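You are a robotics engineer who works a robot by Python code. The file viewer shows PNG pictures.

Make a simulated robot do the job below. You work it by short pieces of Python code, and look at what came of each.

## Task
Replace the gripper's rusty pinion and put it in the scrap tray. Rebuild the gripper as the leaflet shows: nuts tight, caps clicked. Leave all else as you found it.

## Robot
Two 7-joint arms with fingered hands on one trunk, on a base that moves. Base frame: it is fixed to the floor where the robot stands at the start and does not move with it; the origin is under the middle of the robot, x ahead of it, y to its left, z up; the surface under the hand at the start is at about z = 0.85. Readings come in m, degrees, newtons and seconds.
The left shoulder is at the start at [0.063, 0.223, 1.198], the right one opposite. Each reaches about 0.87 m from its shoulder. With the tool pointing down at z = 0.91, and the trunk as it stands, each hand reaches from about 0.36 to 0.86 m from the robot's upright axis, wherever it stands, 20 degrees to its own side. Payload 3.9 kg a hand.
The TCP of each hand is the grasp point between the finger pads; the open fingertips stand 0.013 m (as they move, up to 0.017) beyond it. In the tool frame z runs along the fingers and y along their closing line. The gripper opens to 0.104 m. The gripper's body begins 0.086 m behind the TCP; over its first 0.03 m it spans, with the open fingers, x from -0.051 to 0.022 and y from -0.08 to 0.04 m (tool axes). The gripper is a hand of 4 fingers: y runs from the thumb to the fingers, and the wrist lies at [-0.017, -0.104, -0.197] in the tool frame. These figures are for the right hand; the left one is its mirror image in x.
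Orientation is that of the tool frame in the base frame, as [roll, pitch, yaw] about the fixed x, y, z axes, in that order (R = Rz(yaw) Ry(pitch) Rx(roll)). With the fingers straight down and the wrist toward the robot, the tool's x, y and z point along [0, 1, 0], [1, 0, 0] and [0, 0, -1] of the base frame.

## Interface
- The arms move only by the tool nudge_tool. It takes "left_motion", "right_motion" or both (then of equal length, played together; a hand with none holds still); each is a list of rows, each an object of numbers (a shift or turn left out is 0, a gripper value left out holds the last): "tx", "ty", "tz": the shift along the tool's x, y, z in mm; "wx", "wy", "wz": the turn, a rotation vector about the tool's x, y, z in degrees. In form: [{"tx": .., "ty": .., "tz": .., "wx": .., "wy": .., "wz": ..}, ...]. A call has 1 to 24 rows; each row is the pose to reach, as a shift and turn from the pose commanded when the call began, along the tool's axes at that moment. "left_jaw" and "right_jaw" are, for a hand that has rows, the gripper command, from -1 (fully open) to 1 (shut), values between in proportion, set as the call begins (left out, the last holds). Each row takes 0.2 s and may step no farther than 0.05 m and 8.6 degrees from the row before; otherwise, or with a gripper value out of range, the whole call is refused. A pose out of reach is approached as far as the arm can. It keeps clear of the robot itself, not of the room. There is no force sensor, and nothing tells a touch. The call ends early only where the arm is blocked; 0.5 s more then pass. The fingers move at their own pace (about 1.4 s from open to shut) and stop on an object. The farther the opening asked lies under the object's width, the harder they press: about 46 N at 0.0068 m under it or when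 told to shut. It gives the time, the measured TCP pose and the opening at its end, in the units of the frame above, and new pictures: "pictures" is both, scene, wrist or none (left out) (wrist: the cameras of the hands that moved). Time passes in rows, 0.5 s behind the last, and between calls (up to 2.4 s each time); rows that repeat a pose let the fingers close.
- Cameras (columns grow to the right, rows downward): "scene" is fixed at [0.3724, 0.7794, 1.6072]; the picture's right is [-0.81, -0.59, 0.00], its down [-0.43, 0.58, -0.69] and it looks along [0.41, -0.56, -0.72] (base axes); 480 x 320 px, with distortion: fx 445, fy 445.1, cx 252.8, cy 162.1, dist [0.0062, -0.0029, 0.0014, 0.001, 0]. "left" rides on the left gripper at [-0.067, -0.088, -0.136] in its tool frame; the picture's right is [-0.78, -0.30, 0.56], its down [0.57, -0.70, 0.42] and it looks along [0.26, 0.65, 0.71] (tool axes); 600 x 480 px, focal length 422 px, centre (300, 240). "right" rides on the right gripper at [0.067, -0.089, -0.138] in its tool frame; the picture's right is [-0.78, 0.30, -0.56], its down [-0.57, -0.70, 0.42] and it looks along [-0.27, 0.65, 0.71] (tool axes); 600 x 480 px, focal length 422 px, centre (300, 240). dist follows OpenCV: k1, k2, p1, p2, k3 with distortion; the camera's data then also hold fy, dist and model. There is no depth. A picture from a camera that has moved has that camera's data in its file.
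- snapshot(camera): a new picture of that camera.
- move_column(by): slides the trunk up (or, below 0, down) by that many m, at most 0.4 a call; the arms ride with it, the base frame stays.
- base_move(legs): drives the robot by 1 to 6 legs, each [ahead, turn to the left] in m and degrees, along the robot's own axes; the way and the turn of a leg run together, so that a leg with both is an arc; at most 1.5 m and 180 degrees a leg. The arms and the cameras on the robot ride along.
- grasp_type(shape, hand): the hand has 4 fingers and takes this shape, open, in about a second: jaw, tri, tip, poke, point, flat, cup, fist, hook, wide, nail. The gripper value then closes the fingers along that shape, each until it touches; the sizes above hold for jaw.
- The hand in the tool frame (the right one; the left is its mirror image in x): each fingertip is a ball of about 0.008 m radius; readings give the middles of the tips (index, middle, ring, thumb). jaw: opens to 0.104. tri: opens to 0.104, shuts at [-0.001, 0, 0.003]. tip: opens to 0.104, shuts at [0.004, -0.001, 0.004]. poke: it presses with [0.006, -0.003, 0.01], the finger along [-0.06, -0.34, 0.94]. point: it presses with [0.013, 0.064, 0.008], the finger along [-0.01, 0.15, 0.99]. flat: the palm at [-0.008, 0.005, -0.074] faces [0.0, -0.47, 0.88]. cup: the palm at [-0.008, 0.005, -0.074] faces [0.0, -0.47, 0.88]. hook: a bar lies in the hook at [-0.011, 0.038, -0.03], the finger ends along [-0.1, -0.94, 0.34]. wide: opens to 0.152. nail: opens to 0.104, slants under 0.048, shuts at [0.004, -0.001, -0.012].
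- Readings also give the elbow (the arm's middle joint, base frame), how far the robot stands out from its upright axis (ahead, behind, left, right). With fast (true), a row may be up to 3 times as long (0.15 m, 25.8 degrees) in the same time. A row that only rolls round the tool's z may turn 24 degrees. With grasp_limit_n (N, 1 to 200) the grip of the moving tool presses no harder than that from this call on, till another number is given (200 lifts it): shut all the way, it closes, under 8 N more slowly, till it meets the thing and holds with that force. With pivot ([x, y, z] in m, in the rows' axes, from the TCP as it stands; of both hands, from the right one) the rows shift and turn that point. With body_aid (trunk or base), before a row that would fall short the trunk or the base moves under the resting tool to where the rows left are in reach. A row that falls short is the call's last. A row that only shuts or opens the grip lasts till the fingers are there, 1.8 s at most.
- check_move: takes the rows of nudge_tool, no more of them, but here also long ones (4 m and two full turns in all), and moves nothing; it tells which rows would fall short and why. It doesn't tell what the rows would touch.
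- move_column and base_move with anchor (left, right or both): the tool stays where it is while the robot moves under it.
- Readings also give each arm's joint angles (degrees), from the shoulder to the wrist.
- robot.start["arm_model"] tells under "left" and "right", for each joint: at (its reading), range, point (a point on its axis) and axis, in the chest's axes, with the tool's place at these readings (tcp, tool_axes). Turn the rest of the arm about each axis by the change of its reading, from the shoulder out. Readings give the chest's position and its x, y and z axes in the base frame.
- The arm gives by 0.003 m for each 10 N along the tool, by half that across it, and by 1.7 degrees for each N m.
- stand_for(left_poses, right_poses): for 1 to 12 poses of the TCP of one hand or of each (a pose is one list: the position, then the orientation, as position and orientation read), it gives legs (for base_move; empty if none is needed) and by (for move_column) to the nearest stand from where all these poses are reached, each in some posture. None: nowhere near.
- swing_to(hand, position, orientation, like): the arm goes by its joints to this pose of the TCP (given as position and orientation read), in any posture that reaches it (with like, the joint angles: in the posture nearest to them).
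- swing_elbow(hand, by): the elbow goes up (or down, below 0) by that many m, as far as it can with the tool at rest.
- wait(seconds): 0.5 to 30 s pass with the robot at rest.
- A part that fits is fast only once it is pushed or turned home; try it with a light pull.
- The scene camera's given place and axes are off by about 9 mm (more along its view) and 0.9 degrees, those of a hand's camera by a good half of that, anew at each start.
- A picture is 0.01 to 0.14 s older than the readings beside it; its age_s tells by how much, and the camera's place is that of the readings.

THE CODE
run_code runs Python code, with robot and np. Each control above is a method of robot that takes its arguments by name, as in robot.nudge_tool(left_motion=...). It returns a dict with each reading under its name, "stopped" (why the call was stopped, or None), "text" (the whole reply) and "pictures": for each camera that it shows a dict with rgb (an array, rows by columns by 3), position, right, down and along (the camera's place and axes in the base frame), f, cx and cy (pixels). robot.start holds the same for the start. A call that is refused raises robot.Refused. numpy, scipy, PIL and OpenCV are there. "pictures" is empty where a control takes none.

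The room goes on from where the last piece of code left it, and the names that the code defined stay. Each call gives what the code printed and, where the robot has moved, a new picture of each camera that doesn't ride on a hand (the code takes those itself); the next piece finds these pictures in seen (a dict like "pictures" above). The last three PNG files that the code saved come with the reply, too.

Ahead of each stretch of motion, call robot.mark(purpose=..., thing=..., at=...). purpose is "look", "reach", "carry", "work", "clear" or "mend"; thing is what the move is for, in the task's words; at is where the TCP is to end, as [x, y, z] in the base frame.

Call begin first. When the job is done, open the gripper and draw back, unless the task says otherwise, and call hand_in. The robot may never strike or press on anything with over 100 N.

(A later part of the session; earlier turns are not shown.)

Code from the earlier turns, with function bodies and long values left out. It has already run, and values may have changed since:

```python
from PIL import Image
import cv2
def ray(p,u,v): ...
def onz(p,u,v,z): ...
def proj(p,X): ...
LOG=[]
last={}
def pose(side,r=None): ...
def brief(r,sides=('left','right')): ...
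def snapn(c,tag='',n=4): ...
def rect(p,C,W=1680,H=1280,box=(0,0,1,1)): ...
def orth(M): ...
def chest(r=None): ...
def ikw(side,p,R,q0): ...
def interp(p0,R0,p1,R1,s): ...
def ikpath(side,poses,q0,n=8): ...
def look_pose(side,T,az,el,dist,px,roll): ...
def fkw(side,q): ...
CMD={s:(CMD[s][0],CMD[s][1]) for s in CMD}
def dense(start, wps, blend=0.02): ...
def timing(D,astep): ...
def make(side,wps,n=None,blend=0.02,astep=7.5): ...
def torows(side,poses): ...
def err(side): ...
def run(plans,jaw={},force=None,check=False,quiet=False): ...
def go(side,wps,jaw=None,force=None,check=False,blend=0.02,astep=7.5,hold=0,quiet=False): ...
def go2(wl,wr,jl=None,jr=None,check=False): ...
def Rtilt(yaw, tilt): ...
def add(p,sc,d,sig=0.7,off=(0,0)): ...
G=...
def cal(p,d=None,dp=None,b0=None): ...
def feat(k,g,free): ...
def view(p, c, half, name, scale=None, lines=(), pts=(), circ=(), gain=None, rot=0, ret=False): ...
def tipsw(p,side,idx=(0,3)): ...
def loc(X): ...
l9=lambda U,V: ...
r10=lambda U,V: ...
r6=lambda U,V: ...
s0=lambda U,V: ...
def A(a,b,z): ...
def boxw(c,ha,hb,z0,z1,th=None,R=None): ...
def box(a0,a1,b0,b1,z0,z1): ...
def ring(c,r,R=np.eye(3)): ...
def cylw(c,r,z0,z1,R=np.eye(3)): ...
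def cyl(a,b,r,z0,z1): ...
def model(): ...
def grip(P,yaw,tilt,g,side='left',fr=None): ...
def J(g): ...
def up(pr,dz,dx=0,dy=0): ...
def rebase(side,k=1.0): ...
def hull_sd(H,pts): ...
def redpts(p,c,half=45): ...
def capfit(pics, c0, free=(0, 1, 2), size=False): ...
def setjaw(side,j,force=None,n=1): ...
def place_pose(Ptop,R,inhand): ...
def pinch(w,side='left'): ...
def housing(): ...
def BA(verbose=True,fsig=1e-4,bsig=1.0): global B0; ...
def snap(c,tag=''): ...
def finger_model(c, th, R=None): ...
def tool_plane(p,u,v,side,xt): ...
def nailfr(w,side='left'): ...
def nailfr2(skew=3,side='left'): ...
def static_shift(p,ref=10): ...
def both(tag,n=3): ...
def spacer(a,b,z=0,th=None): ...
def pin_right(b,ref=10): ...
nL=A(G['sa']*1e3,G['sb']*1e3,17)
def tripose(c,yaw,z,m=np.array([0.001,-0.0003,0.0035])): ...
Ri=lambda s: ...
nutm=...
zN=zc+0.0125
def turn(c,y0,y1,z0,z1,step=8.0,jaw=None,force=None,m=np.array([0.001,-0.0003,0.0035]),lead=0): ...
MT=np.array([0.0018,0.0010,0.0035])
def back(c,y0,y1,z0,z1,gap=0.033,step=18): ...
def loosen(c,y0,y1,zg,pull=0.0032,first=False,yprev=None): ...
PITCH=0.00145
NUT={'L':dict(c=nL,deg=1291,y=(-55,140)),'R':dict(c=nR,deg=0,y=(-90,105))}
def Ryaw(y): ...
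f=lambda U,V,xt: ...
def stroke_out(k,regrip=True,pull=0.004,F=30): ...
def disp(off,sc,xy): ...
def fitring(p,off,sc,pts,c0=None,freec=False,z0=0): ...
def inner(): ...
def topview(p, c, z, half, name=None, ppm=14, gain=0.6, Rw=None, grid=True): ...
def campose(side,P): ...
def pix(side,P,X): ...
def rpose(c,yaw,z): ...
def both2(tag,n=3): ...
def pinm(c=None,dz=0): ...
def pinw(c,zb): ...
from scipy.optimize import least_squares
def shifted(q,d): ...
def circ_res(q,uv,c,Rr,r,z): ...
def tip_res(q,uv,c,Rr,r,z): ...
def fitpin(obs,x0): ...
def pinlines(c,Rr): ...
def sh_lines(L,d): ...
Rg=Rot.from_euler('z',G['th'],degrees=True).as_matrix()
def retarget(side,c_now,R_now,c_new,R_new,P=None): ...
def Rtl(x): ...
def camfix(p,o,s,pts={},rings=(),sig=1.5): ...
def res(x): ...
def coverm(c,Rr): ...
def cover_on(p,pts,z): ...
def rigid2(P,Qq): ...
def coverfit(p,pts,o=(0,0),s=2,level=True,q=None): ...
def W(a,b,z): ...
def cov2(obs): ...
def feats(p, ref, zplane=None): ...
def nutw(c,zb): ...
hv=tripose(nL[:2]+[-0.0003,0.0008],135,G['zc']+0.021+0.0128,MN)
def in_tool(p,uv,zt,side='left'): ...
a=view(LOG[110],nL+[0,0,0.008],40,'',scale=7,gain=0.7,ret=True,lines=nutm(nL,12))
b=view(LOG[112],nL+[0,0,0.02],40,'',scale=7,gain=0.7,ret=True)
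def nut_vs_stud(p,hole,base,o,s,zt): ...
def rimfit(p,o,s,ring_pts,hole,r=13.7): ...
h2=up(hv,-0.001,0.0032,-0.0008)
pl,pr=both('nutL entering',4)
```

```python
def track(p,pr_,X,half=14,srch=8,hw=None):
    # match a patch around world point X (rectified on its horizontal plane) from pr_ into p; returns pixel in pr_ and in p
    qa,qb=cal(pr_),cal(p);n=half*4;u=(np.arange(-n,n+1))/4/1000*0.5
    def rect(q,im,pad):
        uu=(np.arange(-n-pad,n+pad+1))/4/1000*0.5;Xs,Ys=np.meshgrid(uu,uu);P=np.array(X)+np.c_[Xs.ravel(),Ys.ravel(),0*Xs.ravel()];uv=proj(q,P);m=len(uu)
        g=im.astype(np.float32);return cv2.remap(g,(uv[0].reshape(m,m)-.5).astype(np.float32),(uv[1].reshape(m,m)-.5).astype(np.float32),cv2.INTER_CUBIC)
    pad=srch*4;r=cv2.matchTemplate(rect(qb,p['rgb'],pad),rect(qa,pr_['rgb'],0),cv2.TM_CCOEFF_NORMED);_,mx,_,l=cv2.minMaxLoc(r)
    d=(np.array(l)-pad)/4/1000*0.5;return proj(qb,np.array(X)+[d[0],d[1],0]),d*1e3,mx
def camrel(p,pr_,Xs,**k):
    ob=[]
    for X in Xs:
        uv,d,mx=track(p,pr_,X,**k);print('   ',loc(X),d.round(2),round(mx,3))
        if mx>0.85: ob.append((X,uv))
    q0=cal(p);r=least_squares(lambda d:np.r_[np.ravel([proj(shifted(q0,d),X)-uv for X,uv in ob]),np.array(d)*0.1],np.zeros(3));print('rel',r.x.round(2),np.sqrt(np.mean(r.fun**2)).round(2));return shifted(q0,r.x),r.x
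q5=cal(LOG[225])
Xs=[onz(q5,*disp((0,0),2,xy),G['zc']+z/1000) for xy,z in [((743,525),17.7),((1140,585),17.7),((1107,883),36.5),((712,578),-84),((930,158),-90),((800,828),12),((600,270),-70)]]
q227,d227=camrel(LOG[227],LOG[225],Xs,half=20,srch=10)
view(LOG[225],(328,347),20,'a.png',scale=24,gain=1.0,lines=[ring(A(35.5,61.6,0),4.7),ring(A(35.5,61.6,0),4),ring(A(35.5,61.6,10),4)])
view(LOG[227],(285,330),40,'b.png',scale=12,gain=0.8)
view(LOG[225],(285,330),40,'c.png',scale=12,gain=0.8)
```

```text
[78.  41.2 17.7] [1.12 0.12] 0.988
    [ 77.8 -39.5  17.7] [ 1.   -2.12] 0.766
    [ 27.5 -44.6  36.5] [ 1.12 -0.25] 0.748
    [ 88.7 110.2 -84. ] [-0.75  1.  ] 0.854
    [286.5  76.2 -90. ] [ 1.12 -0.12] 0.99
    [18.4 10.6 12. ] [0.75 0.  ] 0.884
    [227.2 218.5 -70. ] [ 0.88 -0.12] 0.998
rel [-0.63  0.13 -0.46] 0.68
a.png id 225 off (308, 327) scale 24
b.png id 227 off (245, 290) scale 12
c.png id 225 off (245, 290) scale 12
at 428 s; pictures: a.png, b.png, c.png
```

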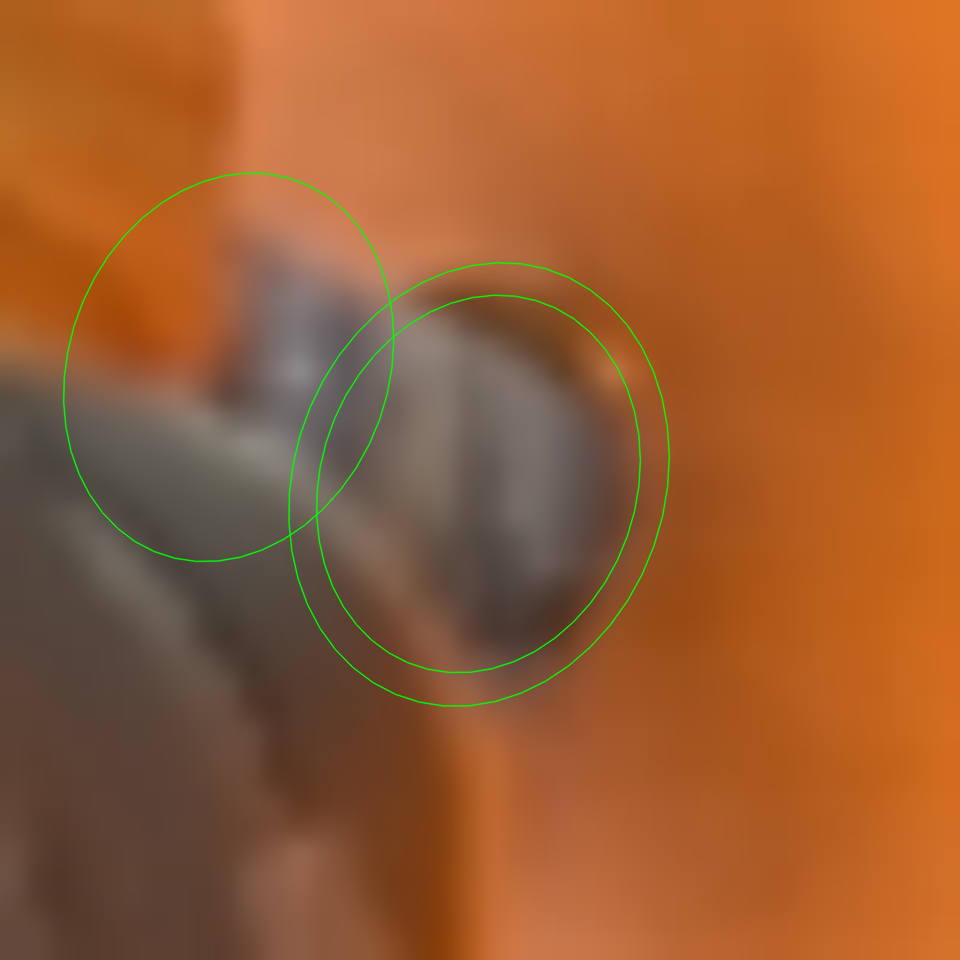

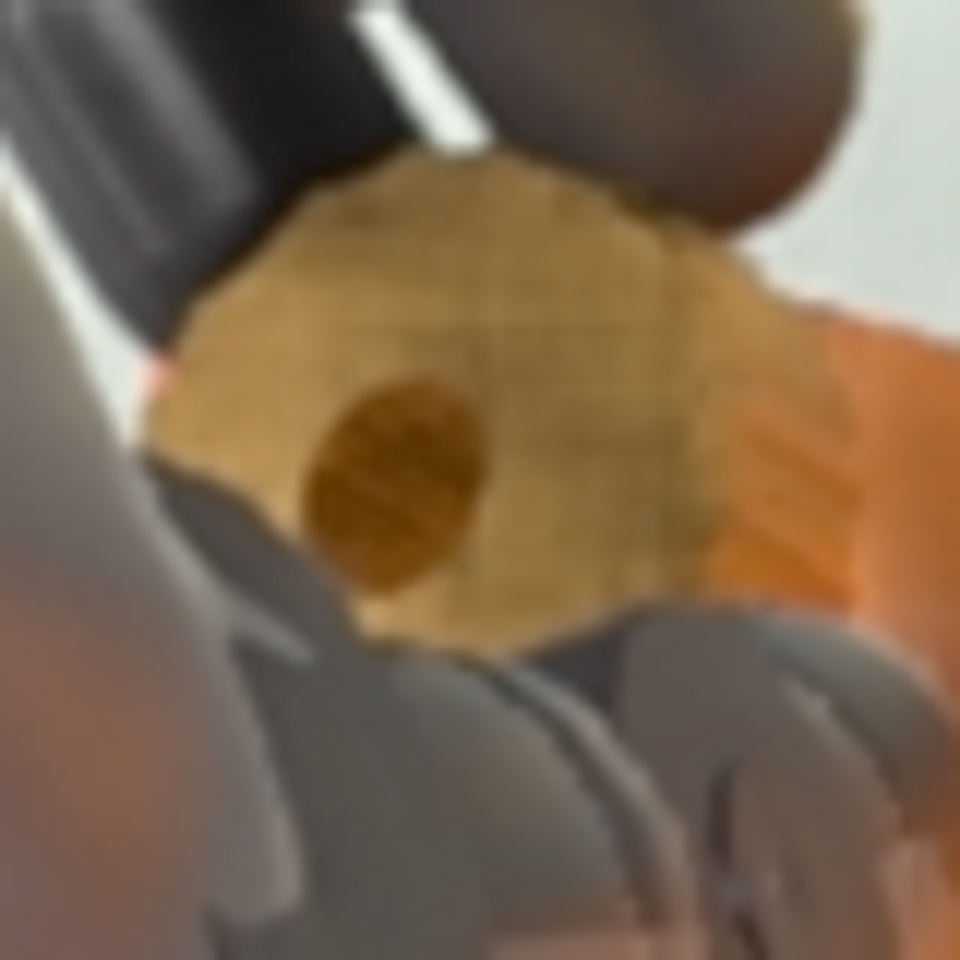

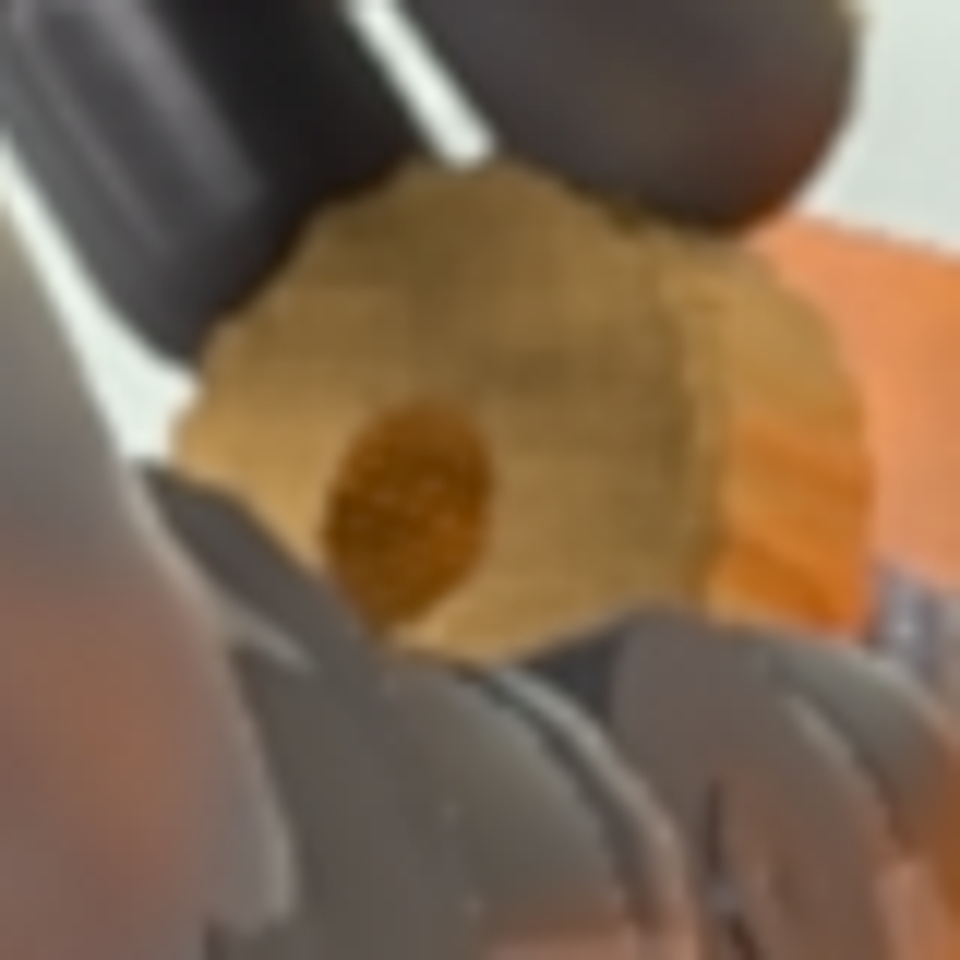

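```python
n225={'h':[(325,530),(345,450),(400,402),(450,398),(490,450),(490,530),(455,595),(400,630)],'t':[(172,445),(205,355),(305,220),(410,165),(500,160)],'b':[(770,265),(835,340),(868,440),(875,520),(865,620)]}
n227={'h':[(302,500),(325,425),(380,385),(440,380),(485,430),(480,510),(440,570),(380,598),(325,570)],'t':[(142,425),(185,315),(300,200),(410,150),(500,152)],'b':[(770,270),(825,345),(858,440),(862,520),(850,605)]}
def nres(q,o,s,ob,c,Rr,shp):
    f=lambda k:[np.array(disp(o,s,a)) for a in ob[k]]
    return circ_res(q,f('h'),c,Rr,shp[0],0)+circ_res(q,f('t'),c,Rr,shp[1],shp[2])+circ_res(q,f('b'),c,Rr,shp[1],shp[3])
r=least_squares(lambda v:nres(q5,(245,290),12,n225,A(v[0],v[1],38.1),np.eye(3),v[2:]),[32,63,4,13.7,-1,-10]);SHP=r.x[2:];print(r.x.round(2),np.sqrt(np.mean(r.fun**2)))
q227=shifted(cal(LOG[227]),[-1.0,0.05,0])
for zt in (32.5,33.5,34.5):
    r=least_squares(lambda v:nres(q227,(245,290),12,n227,A(v[0],v[1],zt),Rtl(v[2:4]),SHP),[35,62,0,0]);v=r.x
    print(zt,v.round(2),np.sqrt(np.mean(r.fun**2)).round(2),'bottom',loc(A(v[0],v[1],zt)+Rtl(v[2:4])@[0,0,-0.0165]),'stud 35.2 61.7')
a=view(LOG[226],nL+[0,0,0.008],30,'',scale=9,gain=0.6,ret=True);b=view(LOG[228],nL+[0,0,0.008],30,'',scale=9,gain=0.6,ret=True);c=view(LOG[221],nL+[0,0,0.008],30,'',scale=9,gain=0.9,ret=True,lines=cyl(33.7,60,4,0,17));Image.fromarray(np.hstack([a,b,c])).save('a.png')
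sc=snapn('scene','x',8);view(sc,nL+[0,0,0.008],25,'b.png',scale=20,gain=0.6,lines=cyl(33.7,60,4,0,17))
```

```text
[32.39 63.08  4.22 14.37 -1.51 -9.77] 0.4212722751319137
32.5 [37.23 63.04  2.88  2.22] 0.43 bottom [36.6 63.9 16. ] stud 35.2 61.7
33.5 [37.15 62.24  2.51  2.88] 0.41 bottom [36.3 63.  17. ] stud 35.2 61.7
34.5 [37.07 61.43  2.15  3.57] 0.42 bottom [36.  62.1 18. ] stud 35.2 61.7
 id 226 off (170, 141) scale 9
 id 228 off (170, 141) scale 9
 id 221 off (170, 141) scale 9
b.png id 229 off (165, 204) scale 20
at 428 s; pictures: a.png, b.png
```

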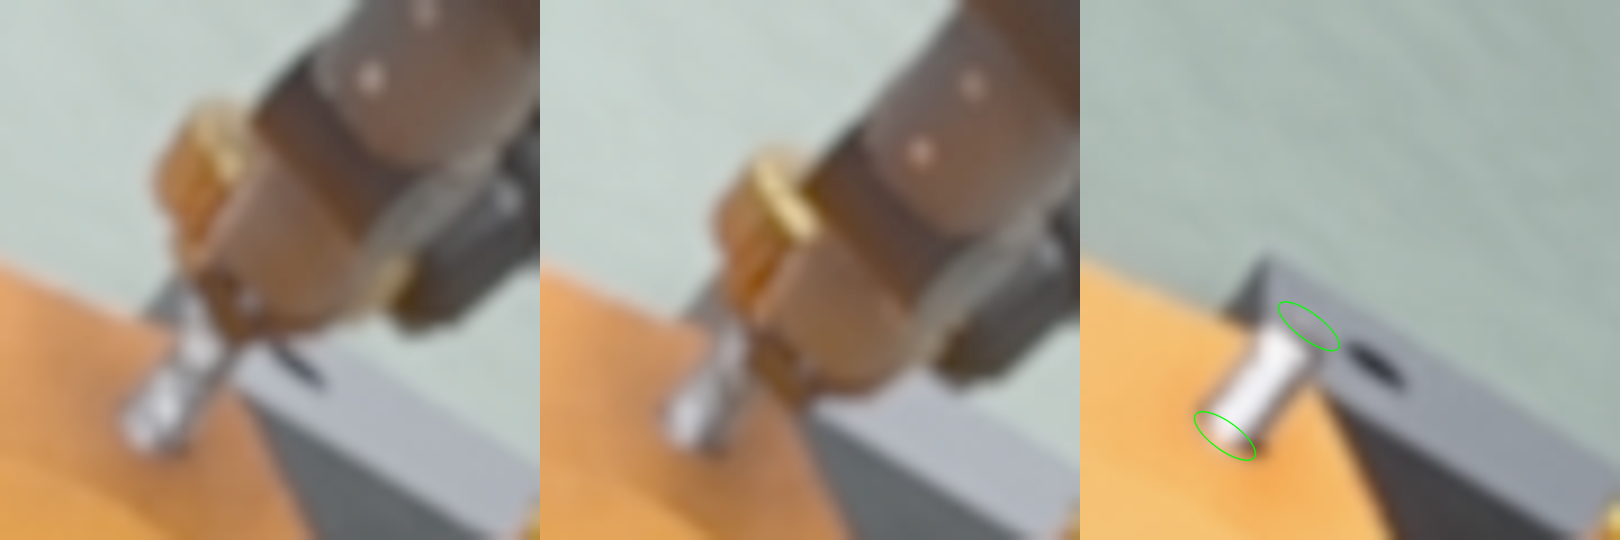

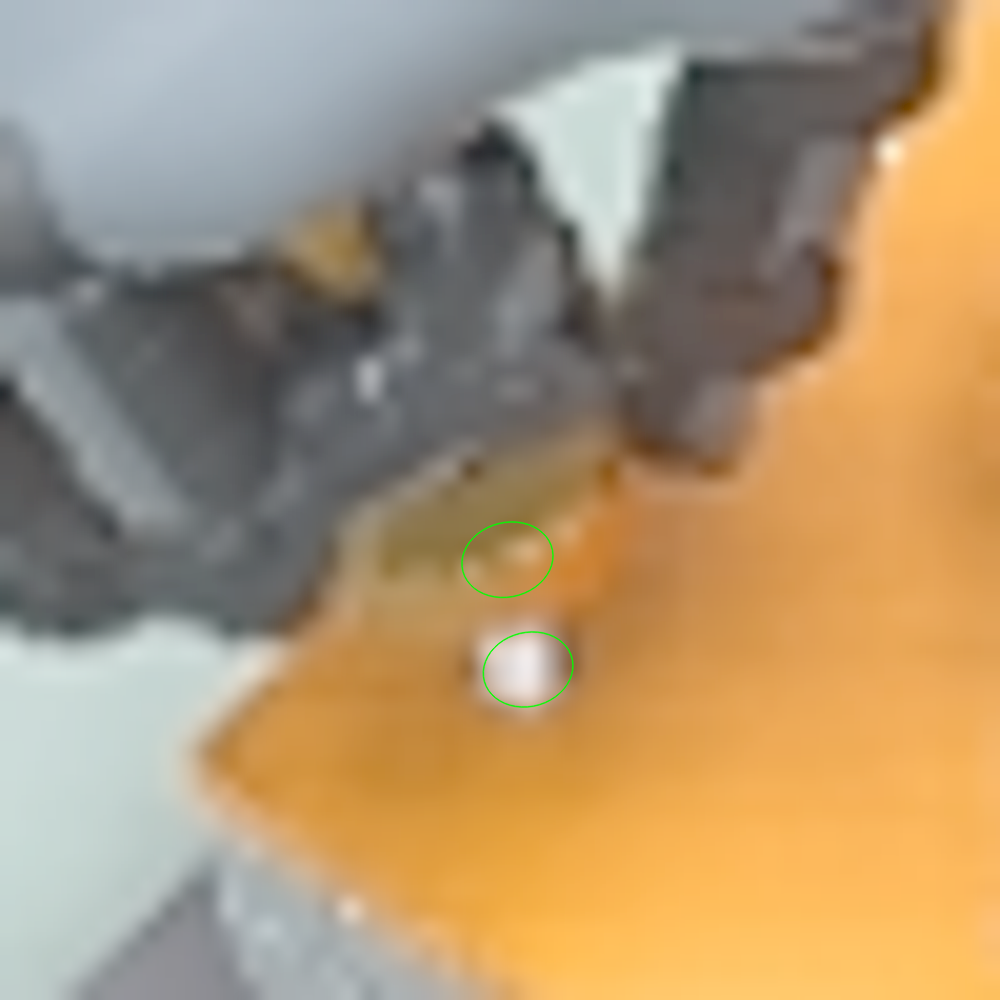

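```python
robot.mark(purpose='mend',thing='thumb nut',at=(nL+[0,0,0.005]).tolist())
Pn=up(CMD['left'],0.0034)   # where the hand really stands
h3=retarget('left',A(36.3,63.0,17.0),Rtl([2.5,2.9]),A(35.2,61.8,17.3),Rg,Pn)
go('left',[(*up(Pn,0.0003),0.002),(*h3,0.001),(*up(h3,-0.004),0.001)],blend=0.0002,astep=2)
pl,pr=both('nutL entering2',4)
print(last['left_fingertips'])
view(pl,(300,330),70,'a.png',scale=7,gain=0.8)
a=view(pr,nL+[0,0,0.008],30,'',scale=9,gain=0.6,ret=True);b=view(LOG[228],nL+[0,0,0.008],30,'',scale=9,gain=0.6,ret=True);Image.fromarray(np.hstack([a,b])).save('b.png')
```

```text
t 430.2 left [0.7498, 0.4735, 0.9699] [179.8, 3.7, 135.2] gap 0.0188 err mm [0.2 1.4 0.3] deg [0.1 0.1 0.2] q [88, 75, -102, 119, 53, -75, 119]
[[-0.0077, 0.0126, 0.004], [0.0111, 0.0186, 0.0023], [0.0297, -0.0051, -0.0638], [-0.0014, -0.018, 0.0019]]
a.png id 230 off (230, 260) scale 7
 id 231 off (170, 142) scale 9
 id 228 off (170, 141) scale 9
at 430 s; pictures: scene, a.png, b.png
```

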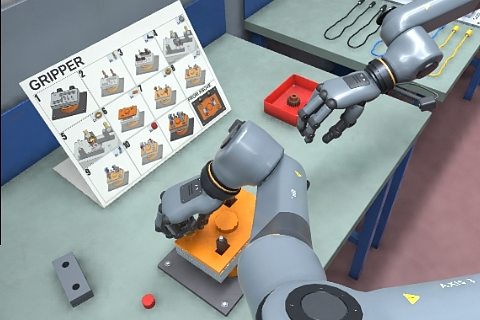

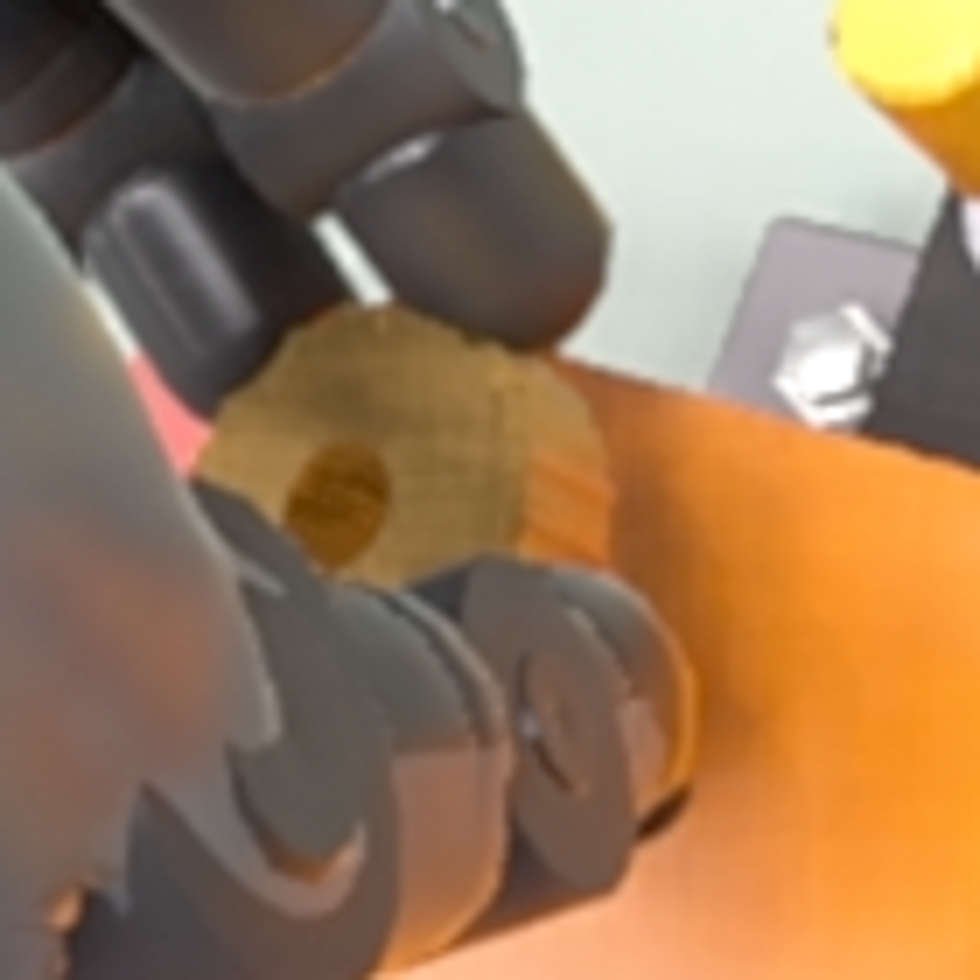

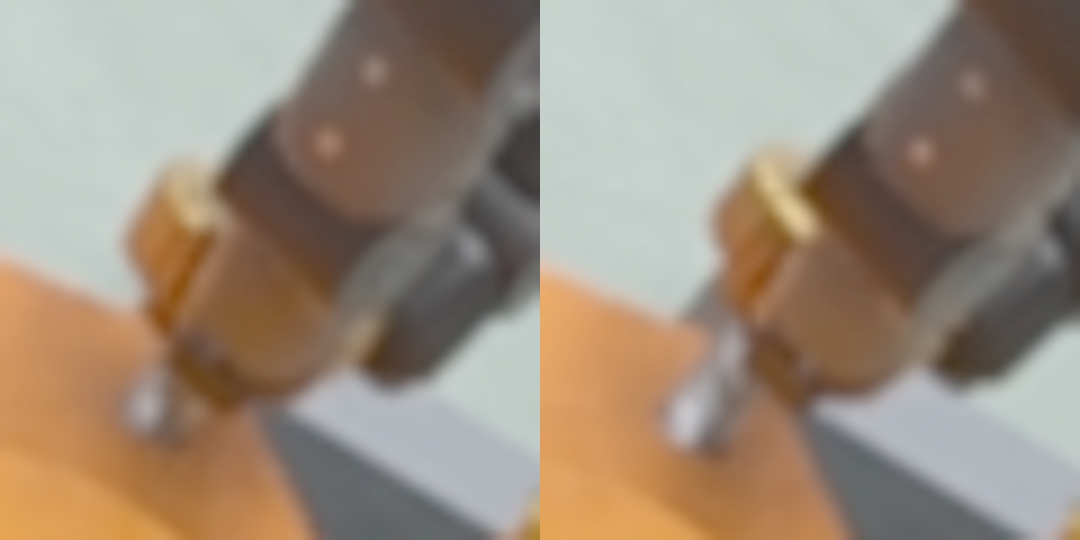

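```python
robot.mark(purpose='carry',thing='thumb nut',at=[0.7496,0.4721,0.960])
MN=np.array([0.007,0.0008,0.0035]);cL=nL+[0,0.0006,0]
go('left',[(*tripose(cL,135,0.9640,MN),0.0015),(*tripose(cL,135,0.9568,MN),0.002)],blend=0.0003,astep=2)
pl,pr=both('nutL on thread',4)
print(last['left_fingertips'])
view(pl,(300,330),70,'a.png',scale=7,gain=0.8)
ims=[view(p,nL+[0,0,0.003],30,'',scale=9,gain=0.6,ret=True,lines=nutm(nL,5.5)[:2]) for p in (pr,LOG[106],LOG[92])];Image.fromarray(np.hstack(ims)).save('b.png')
```

```text
t 431.8 left [0.7503, 0.4731, 0.9608] [179.6, 0.1, 135.1] gap 0.0187 err mm [0.6 1.2 0.5] deg [ 0.2 -0.4  0.1] q [89, 72, -102, 117, 55, -77, 118]
[[-0.0079, 0.012, 0.0031], [0.0111, 0.0186, 0.0023], [0.0297, -0.0051, -0.0638], [-0.0003, -0.0179, 0.0022]]
a.png id 232 off (230, 260) scale 7
 id 233 off (167, 144) scale 9
 id 106 off (166, 144) scale 9
 id 92 off (166, 145) scale 9
at 432 s; pictures: scene, a.png, b.png
```

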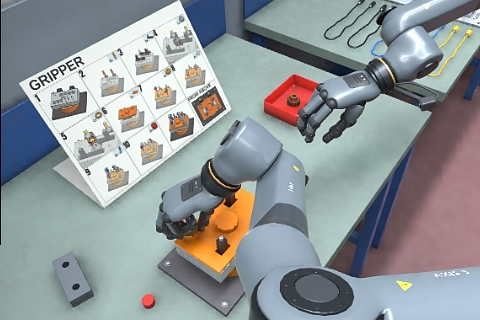

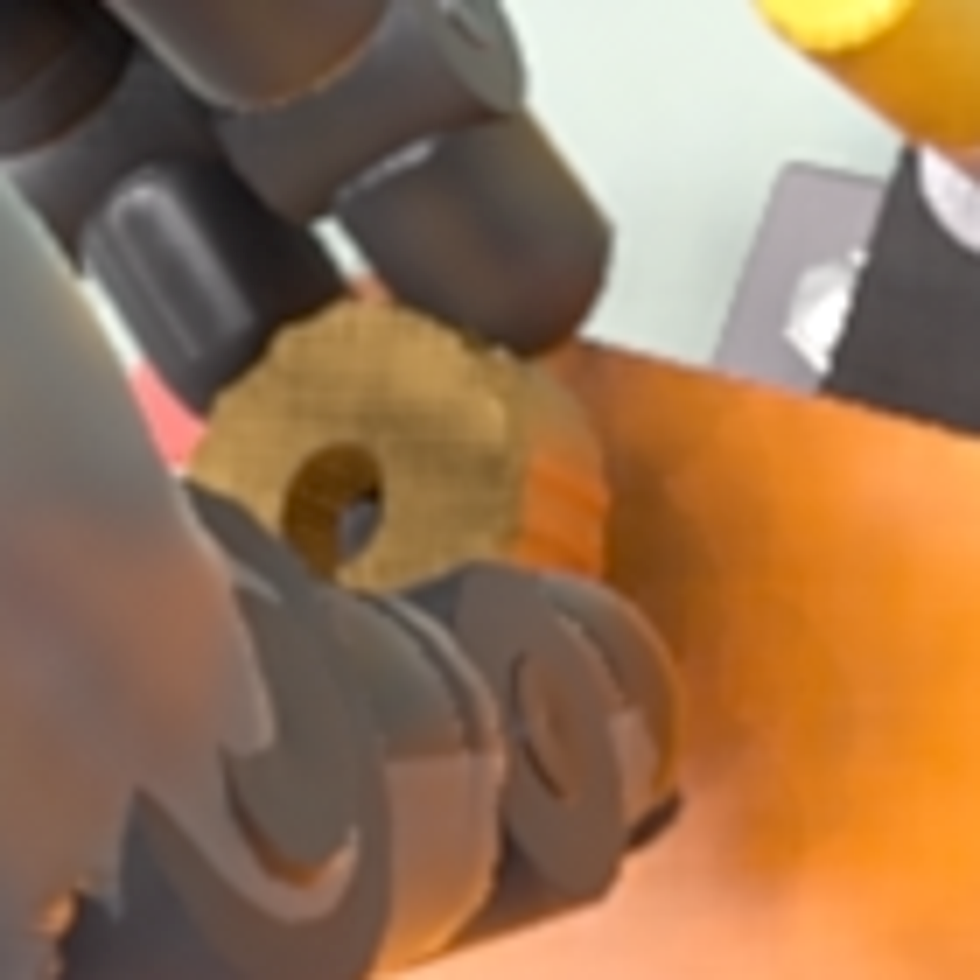

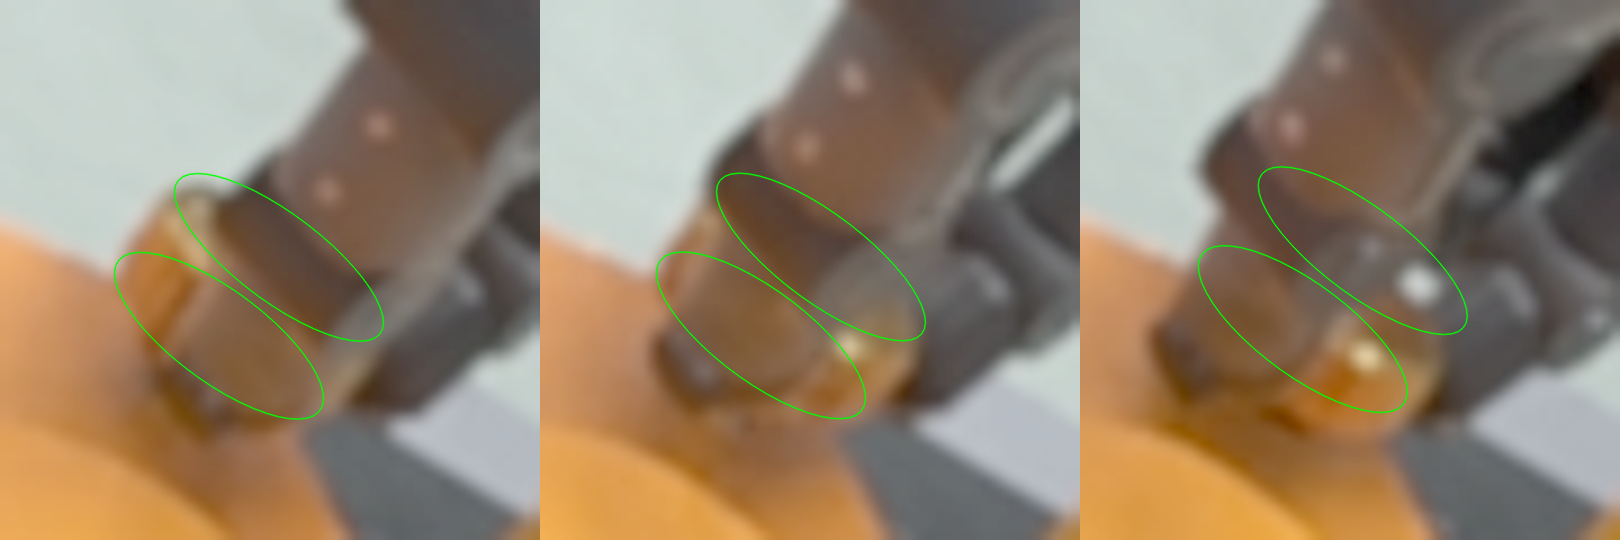

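```python
robot.mark(purpose='work',thing='thumb nut',at=[0.7453,0.4768,0.958])
go('left',[(*tripose(cL,135,0.9555,MN),0.002)],quiet=True)
turn(cL,135,-55,0.9555,0.9547,8.5,m=MN)
pl,pr=both('nutL in1',4)
print(last['left_fingertips'])
view(pl,(300,330),70,'a.png',scale=7,gain=0.8)
ims=[view(p,nL+[0,0,0.003],30,'',scale=9,gain=0.6,ret=True,lines=nutm(nL,5.5)[:2]) for p in (pr,LOG[108],LOG[82])];Image.fromarray(np.hstack(ims)).save('b.png')
```

```text
t 437.5 left [0.7407, 0.4848, 0.9608] [179.7, -0.2, -54.7] gap 0.0194 err mm [-1.2  1.2  2.6] deg [-0.3  0.1  0.3] q [82, 51, -82, 58, 130, -103, -122]
[[-0.0079, 0.012, 0.0031], [0.0111, 0.0186, 0.0023], [0.0297, -0.0051, -0.0638], [0.0, -0.0167, 0.0021]]
a.png id 234 off (230, 260) scale 7
 id 235 off (167, 145) scale 9
 id 108 off (167, 145) scale 9
 id 82 off (167, 145) scale 9
at 438 s; pictures: scene, a.png, b.png
```

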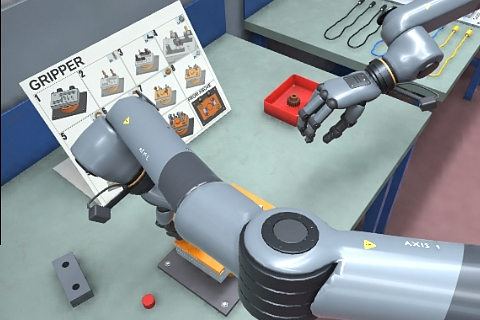

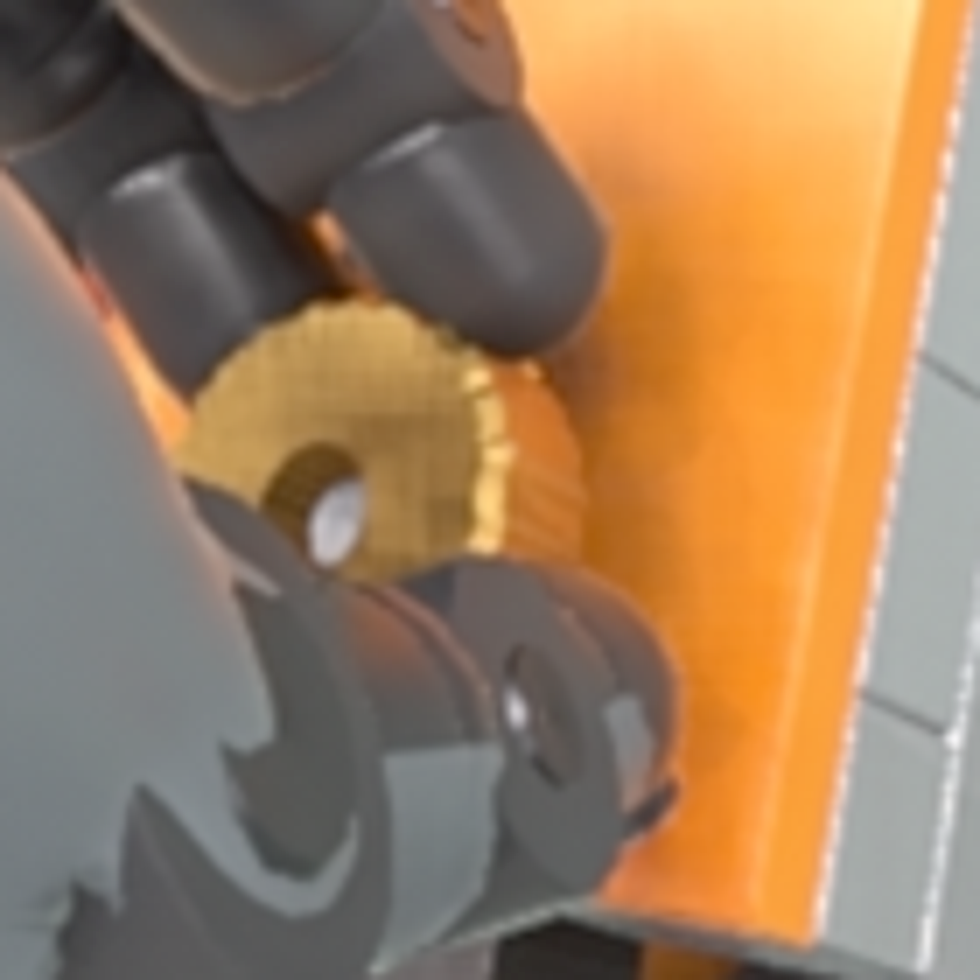

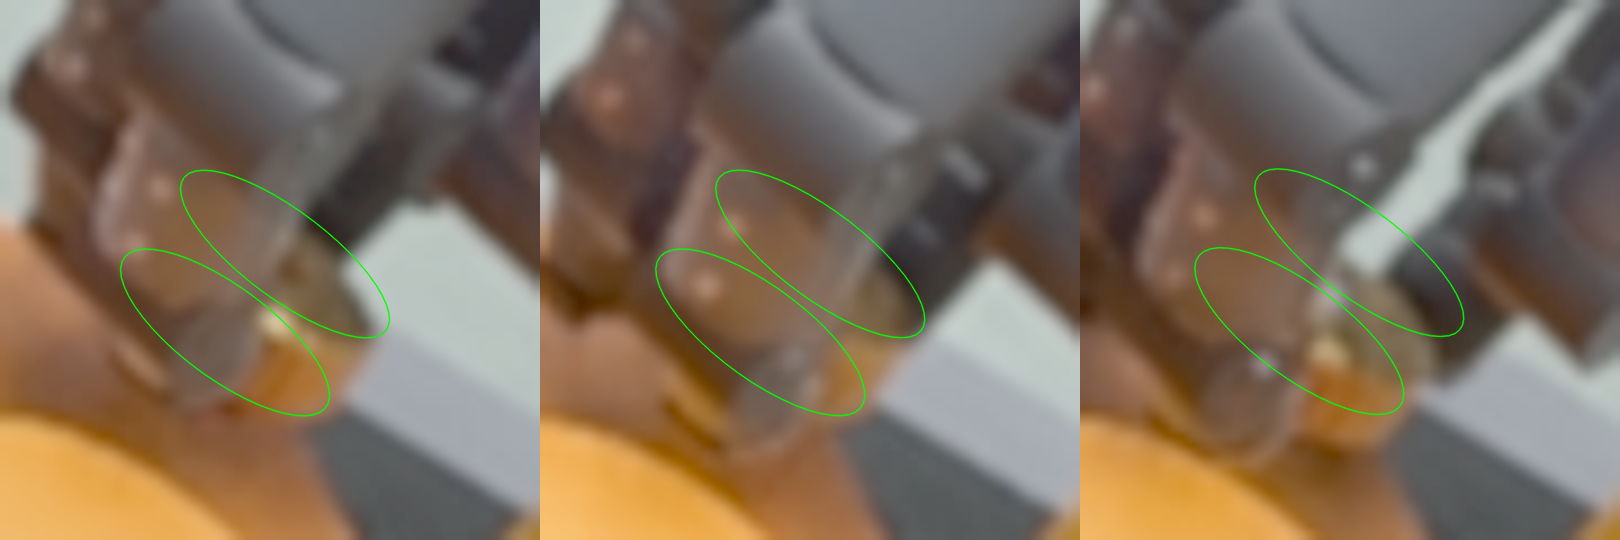

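```python
print(PITCH)
NIN={'L':190,'R':0};STR=[]
def back2(c,y0,y1,z1,gap=0.031,step=20):
    Z=np.array([0,0,0.0035]);n=int(np.ceil(abs(y1-y0)/step));w=np.ones(n+1);w[0]=w[-1]=0.5;s=np.cumsum(w)/w.sum()
    c0=CMD['left'];t=tripose(c,y0,z1,Z)
    ps=[(np.r_[c0[0][:2],t[0][2]],c0[1]),t]+[tripose(c,y0+(y1-y0)*k,z1,Z) for k in s]+[tripose(c,y1,z1,MT)]
    return run({'left':ps},{'left':J(gap)},quiet=True)
def yawof(P): return np.degrees(np.arctan2(P[1][1,0],P[1][0,0]))
def stroke_in(k,F=30,amount=None,regrip=True,step=8.5,press=0.0008):
    N=NUT[k];c=N['c'];y0,y1=N['y'];rise=max(0,0.0052-PITCH*NIN[k]/360);zg=zN+rise
    if regrip:
        r=back2(c,yawof(CMD['left']),y1,zg)
        if r['stopped']: return
        r=run({'left':[CMD['left']]},{'left':1},F,quiet=True);ys=y1
    else: ys=yawof(CMD['left'])
    pa=snapn('left','nut in start',3)
    ye=y0 if amount is None else ys-amount
    r=turn(c,ys,ye,zg,max(zN,zg-PITCH*(ys-ye)/360)-press,step,m=MT);NIN[k]+=ys-ye
    pl,pr=both('nut in end',3)
    STR.append(np.vstack([view(pa,(290,325),(45,45),'',4,gain=0.9,ret=True),view(pl,(290,325),(45,45),'',4,gain=0.9,ret=True),view(pr,c+[0,0,0.0],(36,30),'',5,lines=nutm(c,0)[:2],gain=0.7,ret=True)]))
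    Image.fromarray(np.hstack(STR[-4:])).save('a.png')
    print('== deg',round(NIN[k]),'err',err('left')[0].round(1),err('left')[1].round(1),'gap',r['left_finger_gap'],np.round(np.array(last['left_fingertips'])[[0,1,3]]*1e3,1).tolist())
    return pa,pl,pr
robot.mark(purpose='work',thing='thumb nut',at=[0.7453,0.4768,0.958])
stroke_in('L');stroke_in('L');
```

```text
0.00145
t 446.8 left [0.7434, 0.4818, 0.9604] [179.7, -0.2, -54.8] gap 0.0186 err mm [-1.7  2.9  0.9] deg [-0.3  0.1  0.2] q [82, 50, -81, 56, 129, -104, -122]
 id 236 off (245, 280) scale 4
 id 237 off (245, 280) scale 4
 id 238 off (160, 148) scale 5
== deg 385 err [-1.7  2.9  0.9] [-0.3  0.1  0.2] gap 0.0186 [[-8.5, 15.9, 4.2], [11.0, 18.8, 3.4], [0.5, -16.9, 1.5]]
t 457.5 left [0.7456, 0.4792, 0.9586] [-179.9, -0.2, -55.0] gap 0.0169 err mm [ 0.5  0.3 -0.2] deg [-0.1 -0.2  0. ] q [81, 50, -79, 57, 127, -104, -121]
 id 239 off (245, 280) scale 4
 id 240 off (245, 280) scale 4
 id 241 off (159, 147) scale 5
== deg 580 err [ 0.5  0.3 -0.2] [-0.1 -0.2  0. ] gap 0.0169 [[-7.1, 17.6, 3.3], [11.1, 16.2, 3.0], [-1.2, -17.7, 3.4]]
at 458 s; pictures: scene, a.png
```

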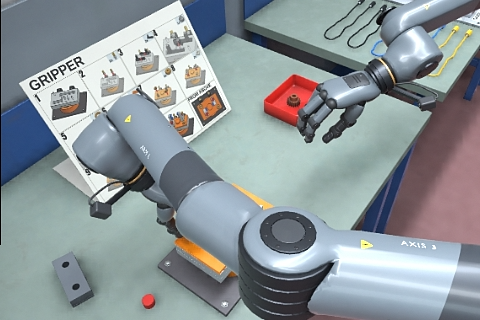

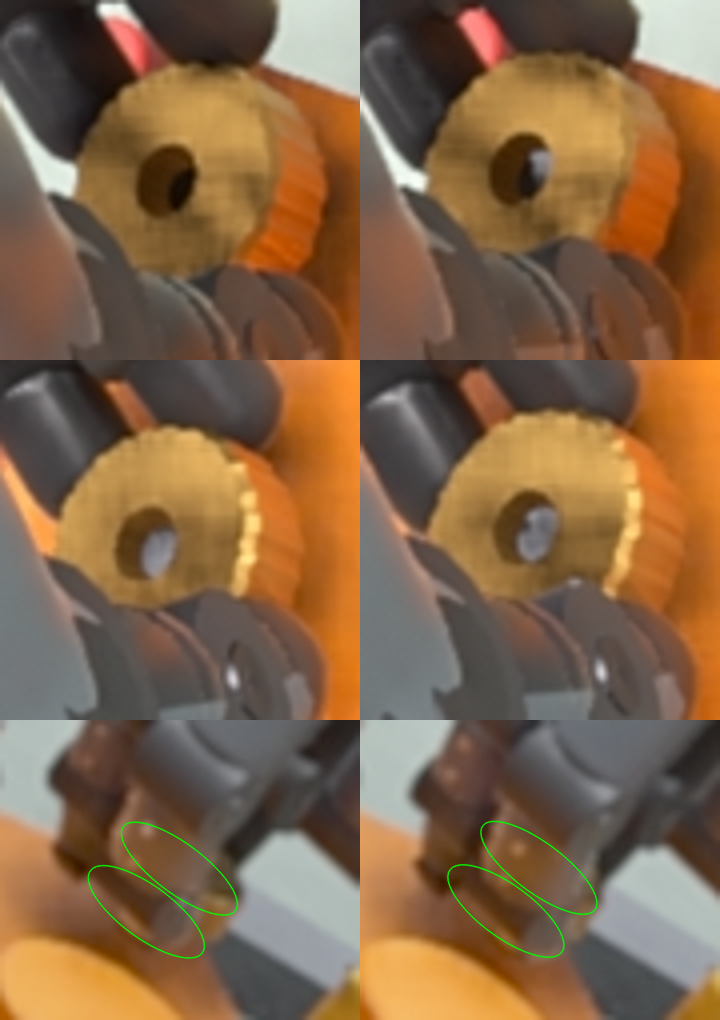

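```python
for i in range(3):
    out=stroke_in('L')
    if out is None or abs(err('left')[1][2])>1.0: break
```

```text
t 468.0 left [0.7433, 0.4807, 0.9579] [179.7, 0.1, -54.6] gap 0.0165 err mm [-1.8  1.8 -0.1] deg [-0.1  0.3  0.4] q [80, 50, -79, 57, 128, -104, -121]
 id 242 off (245, 280) scale 4
 id 243 off (245, 280) scale 4
 id 244 off (159, 148) scale 5
== deg 775 err [-1.8  1.8 -0.1] [-0.1  0.3  0.4] gap 0.0165 [[-8.0, 16.1, 3.0], [10.8, 19.2, 4.1], [0.6, -17.7, 3.0]]
t 478.6 left [0.7449, 0.4802, 0.9571] [-180.0, 0.0, -55.1] gap 0.0181 err mm [-0.2  1.3 -0.1] deg [ 0.  -0.  -0.1] q [79, 49, -77, 57, 125, -104, -121]
 id 245 off (245, 280) scale 4
 id 246 off (245, 280) scale 4
 id 247 off (160, 147) scale 5
== deg 970 err [-0.2  1.3 -0.1] [ 0.  -0.  -0.1] gap 0.0181 [[-8.4, 18.1, 3.2], [11.0, 17.6, 4.1], [0.7, -17.6, 2.2]]
t 489.5 left [0.7431, 0.4809, 0.9566] [179.9, -0.2, -54.8] gap 0.0194 err mm [-2.   2.   0.2] deg [-0.2 -0.   0.2] q [78, 49, -76, 56, 124, -104, -121]
observer shift [1.4887 1.5869] 0.9700491873468267
 id 248 off (245, 280) scale 4
 id 249 off (245, 280) scale 4
 id 250 off (159, 148) scale 5
== deg 1165 err [-2.   2.   0.2] [-0.2 -0.   0.2] gap 0.0194 [[-8.6, 15.6, 2.9], [11.2, 18.9, 4.0], [1.8, -18.8, 1.8]]
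at 489 s; pictures: scene, a.png
```

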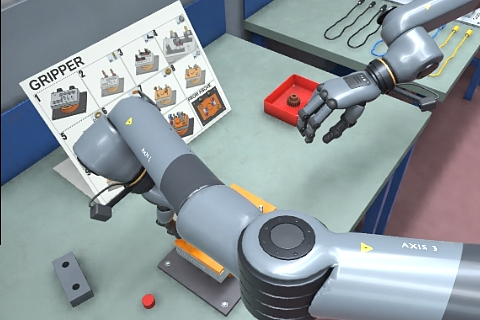

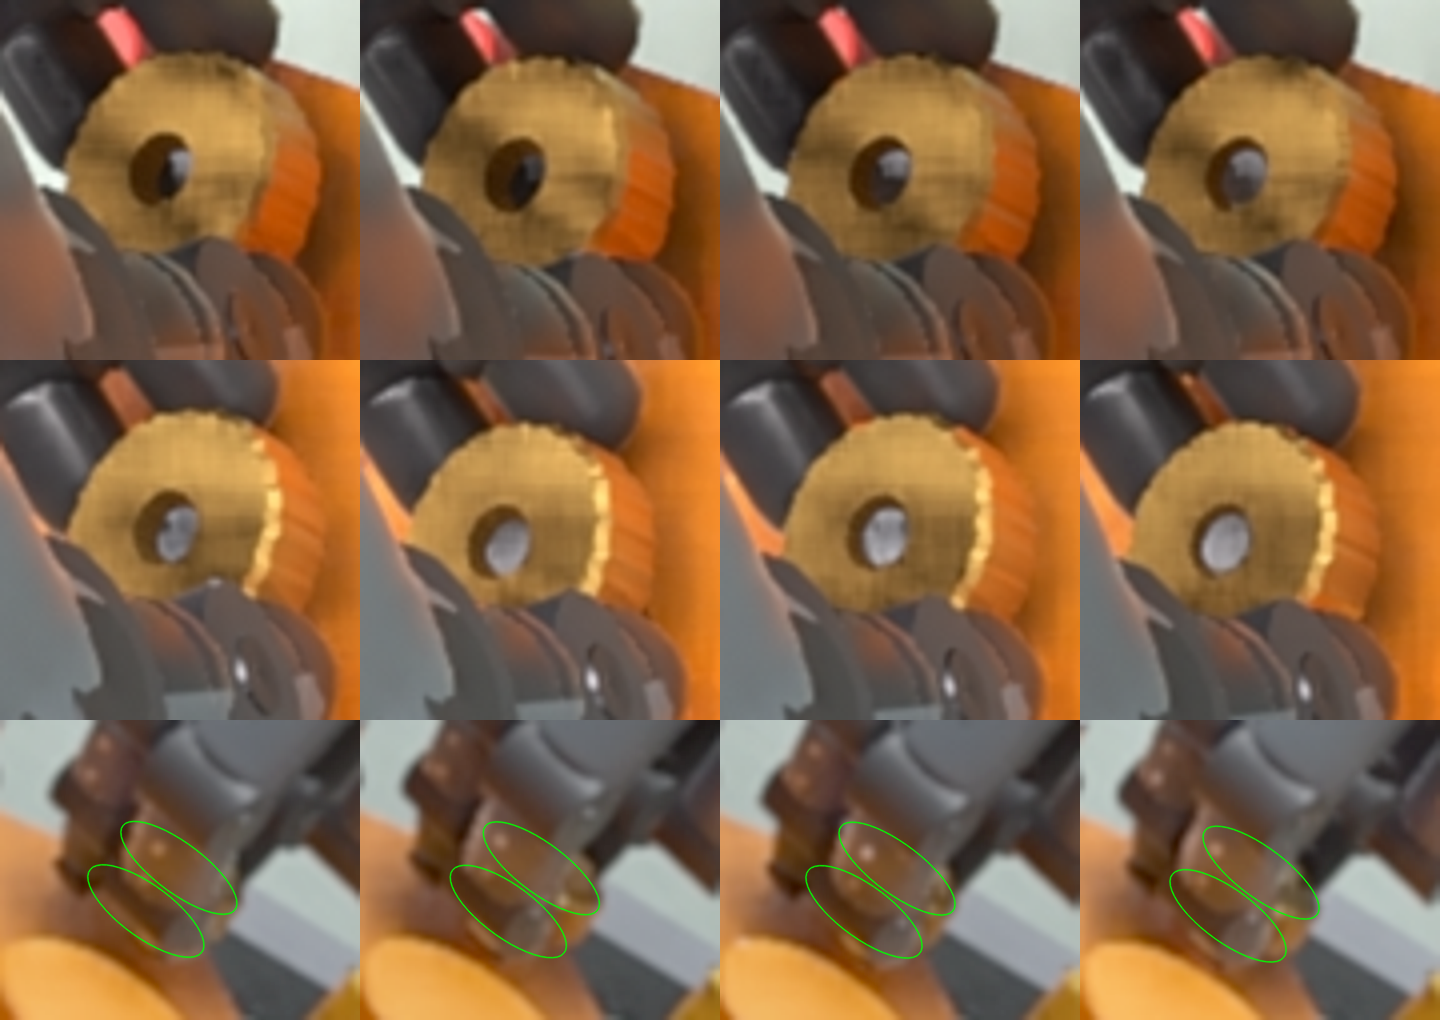

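```python
def holecrop(p,s=10,h=20):
    g=p['rgb'].astype(float);x,Rr=p['poses']['left']
    return view(p,(286,324),h,'',s,gain=1.0,ret=True)
Image.fromarray(np.hstack([holecrop(LOG[i]) for i in (83,89,249,246)])).save('a.png')
```

```text
id 83 off (266, 304) scale 10
 id 89 off (266, 304) scale 10
 id 249 off (266, 304) scale 10
 id 246 off (266, 304) scale 10
at 489 s; pictures: a.png
```

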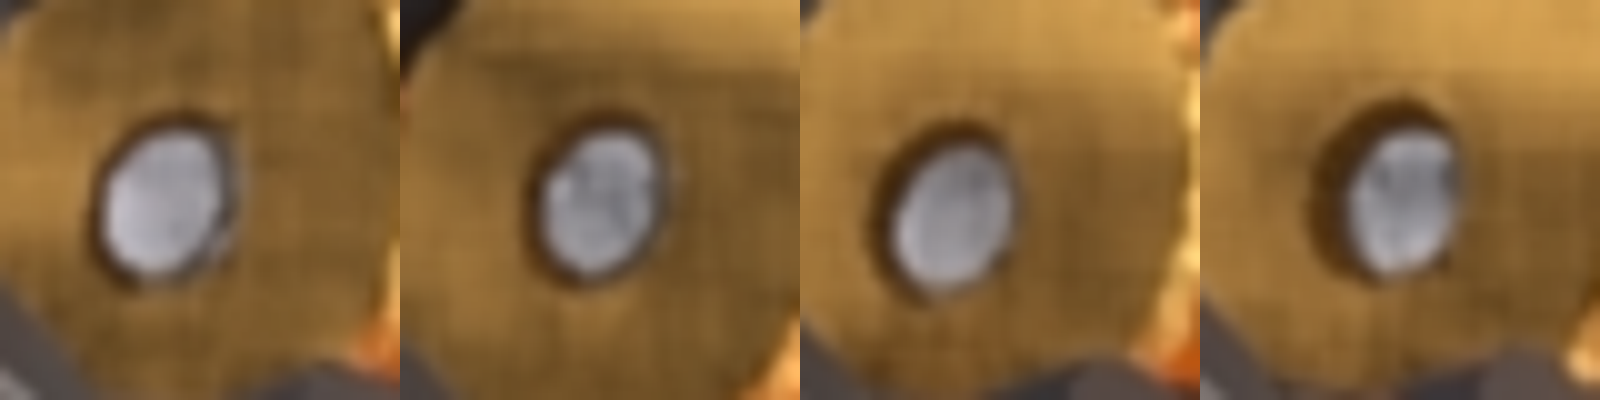

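```python
def polar(p,c_uv,zt=-0.0005,rr=(5.5,12.5),n=360):
    t=in_tool(p,c_uv,zt);x,Rr=p['poses']['left'];q=cal(p);an=np.radians(np.arange(n)*360/n);r=np.linspace(*rr,24)/1000
    P=t[None,None,:]+np.stack([np.outer(r,np.cos(an)),np.outer(r,np.sin(an)),np.zeros((24,n))],-1)
    uv=proj(q,x+P.reshape(-1,3)@Rr.T);return cv2.remap(p['rgb'],(uv[0].reshape(24,n)-.5).astype(np.float32),(uv[1].reshape(24,n)-.5).astype(np.float32),cv2.INTER_CUBIC)
out=stroke_in('L',F=35)
Image.fromarray(np.hstack([holecrop(p) for p in (LOG[83],LOG[89],out[1])])).save('b.png')
```

```text
t 500.3 left [0.7441, 0.4791, 0.9555] [-179.8, 0.1, -54.9] gap 0.0157 err mm [-1.   0.2 -0.4] deg [ 0.2 -0.1  0.1] q [78, 49, -76, 57, 125, -104, -121]
observer shift [0.3472 0.5999] 0.9771218623698634
 id 251 off (245, 280) scale 4
 id 252 off (245, 280) scale 4
 id 253 off (158, 148) scale 5
== deg 1360 err [-1.   0.2 -0.4] [ 0.2 -0.1  0.1] gap 0.0157 [[-7.3, 16.9, 4.0], [11.7, 16.1, 4.4], [0.2, -17.8, 3.0]]
 id 83 off (266, 304) scale 10
 id 89 off (266, 304) scale 10
 id 252 off (266, 304) scale 10
at 500 s; pictures: scene, a.png, b.png
```

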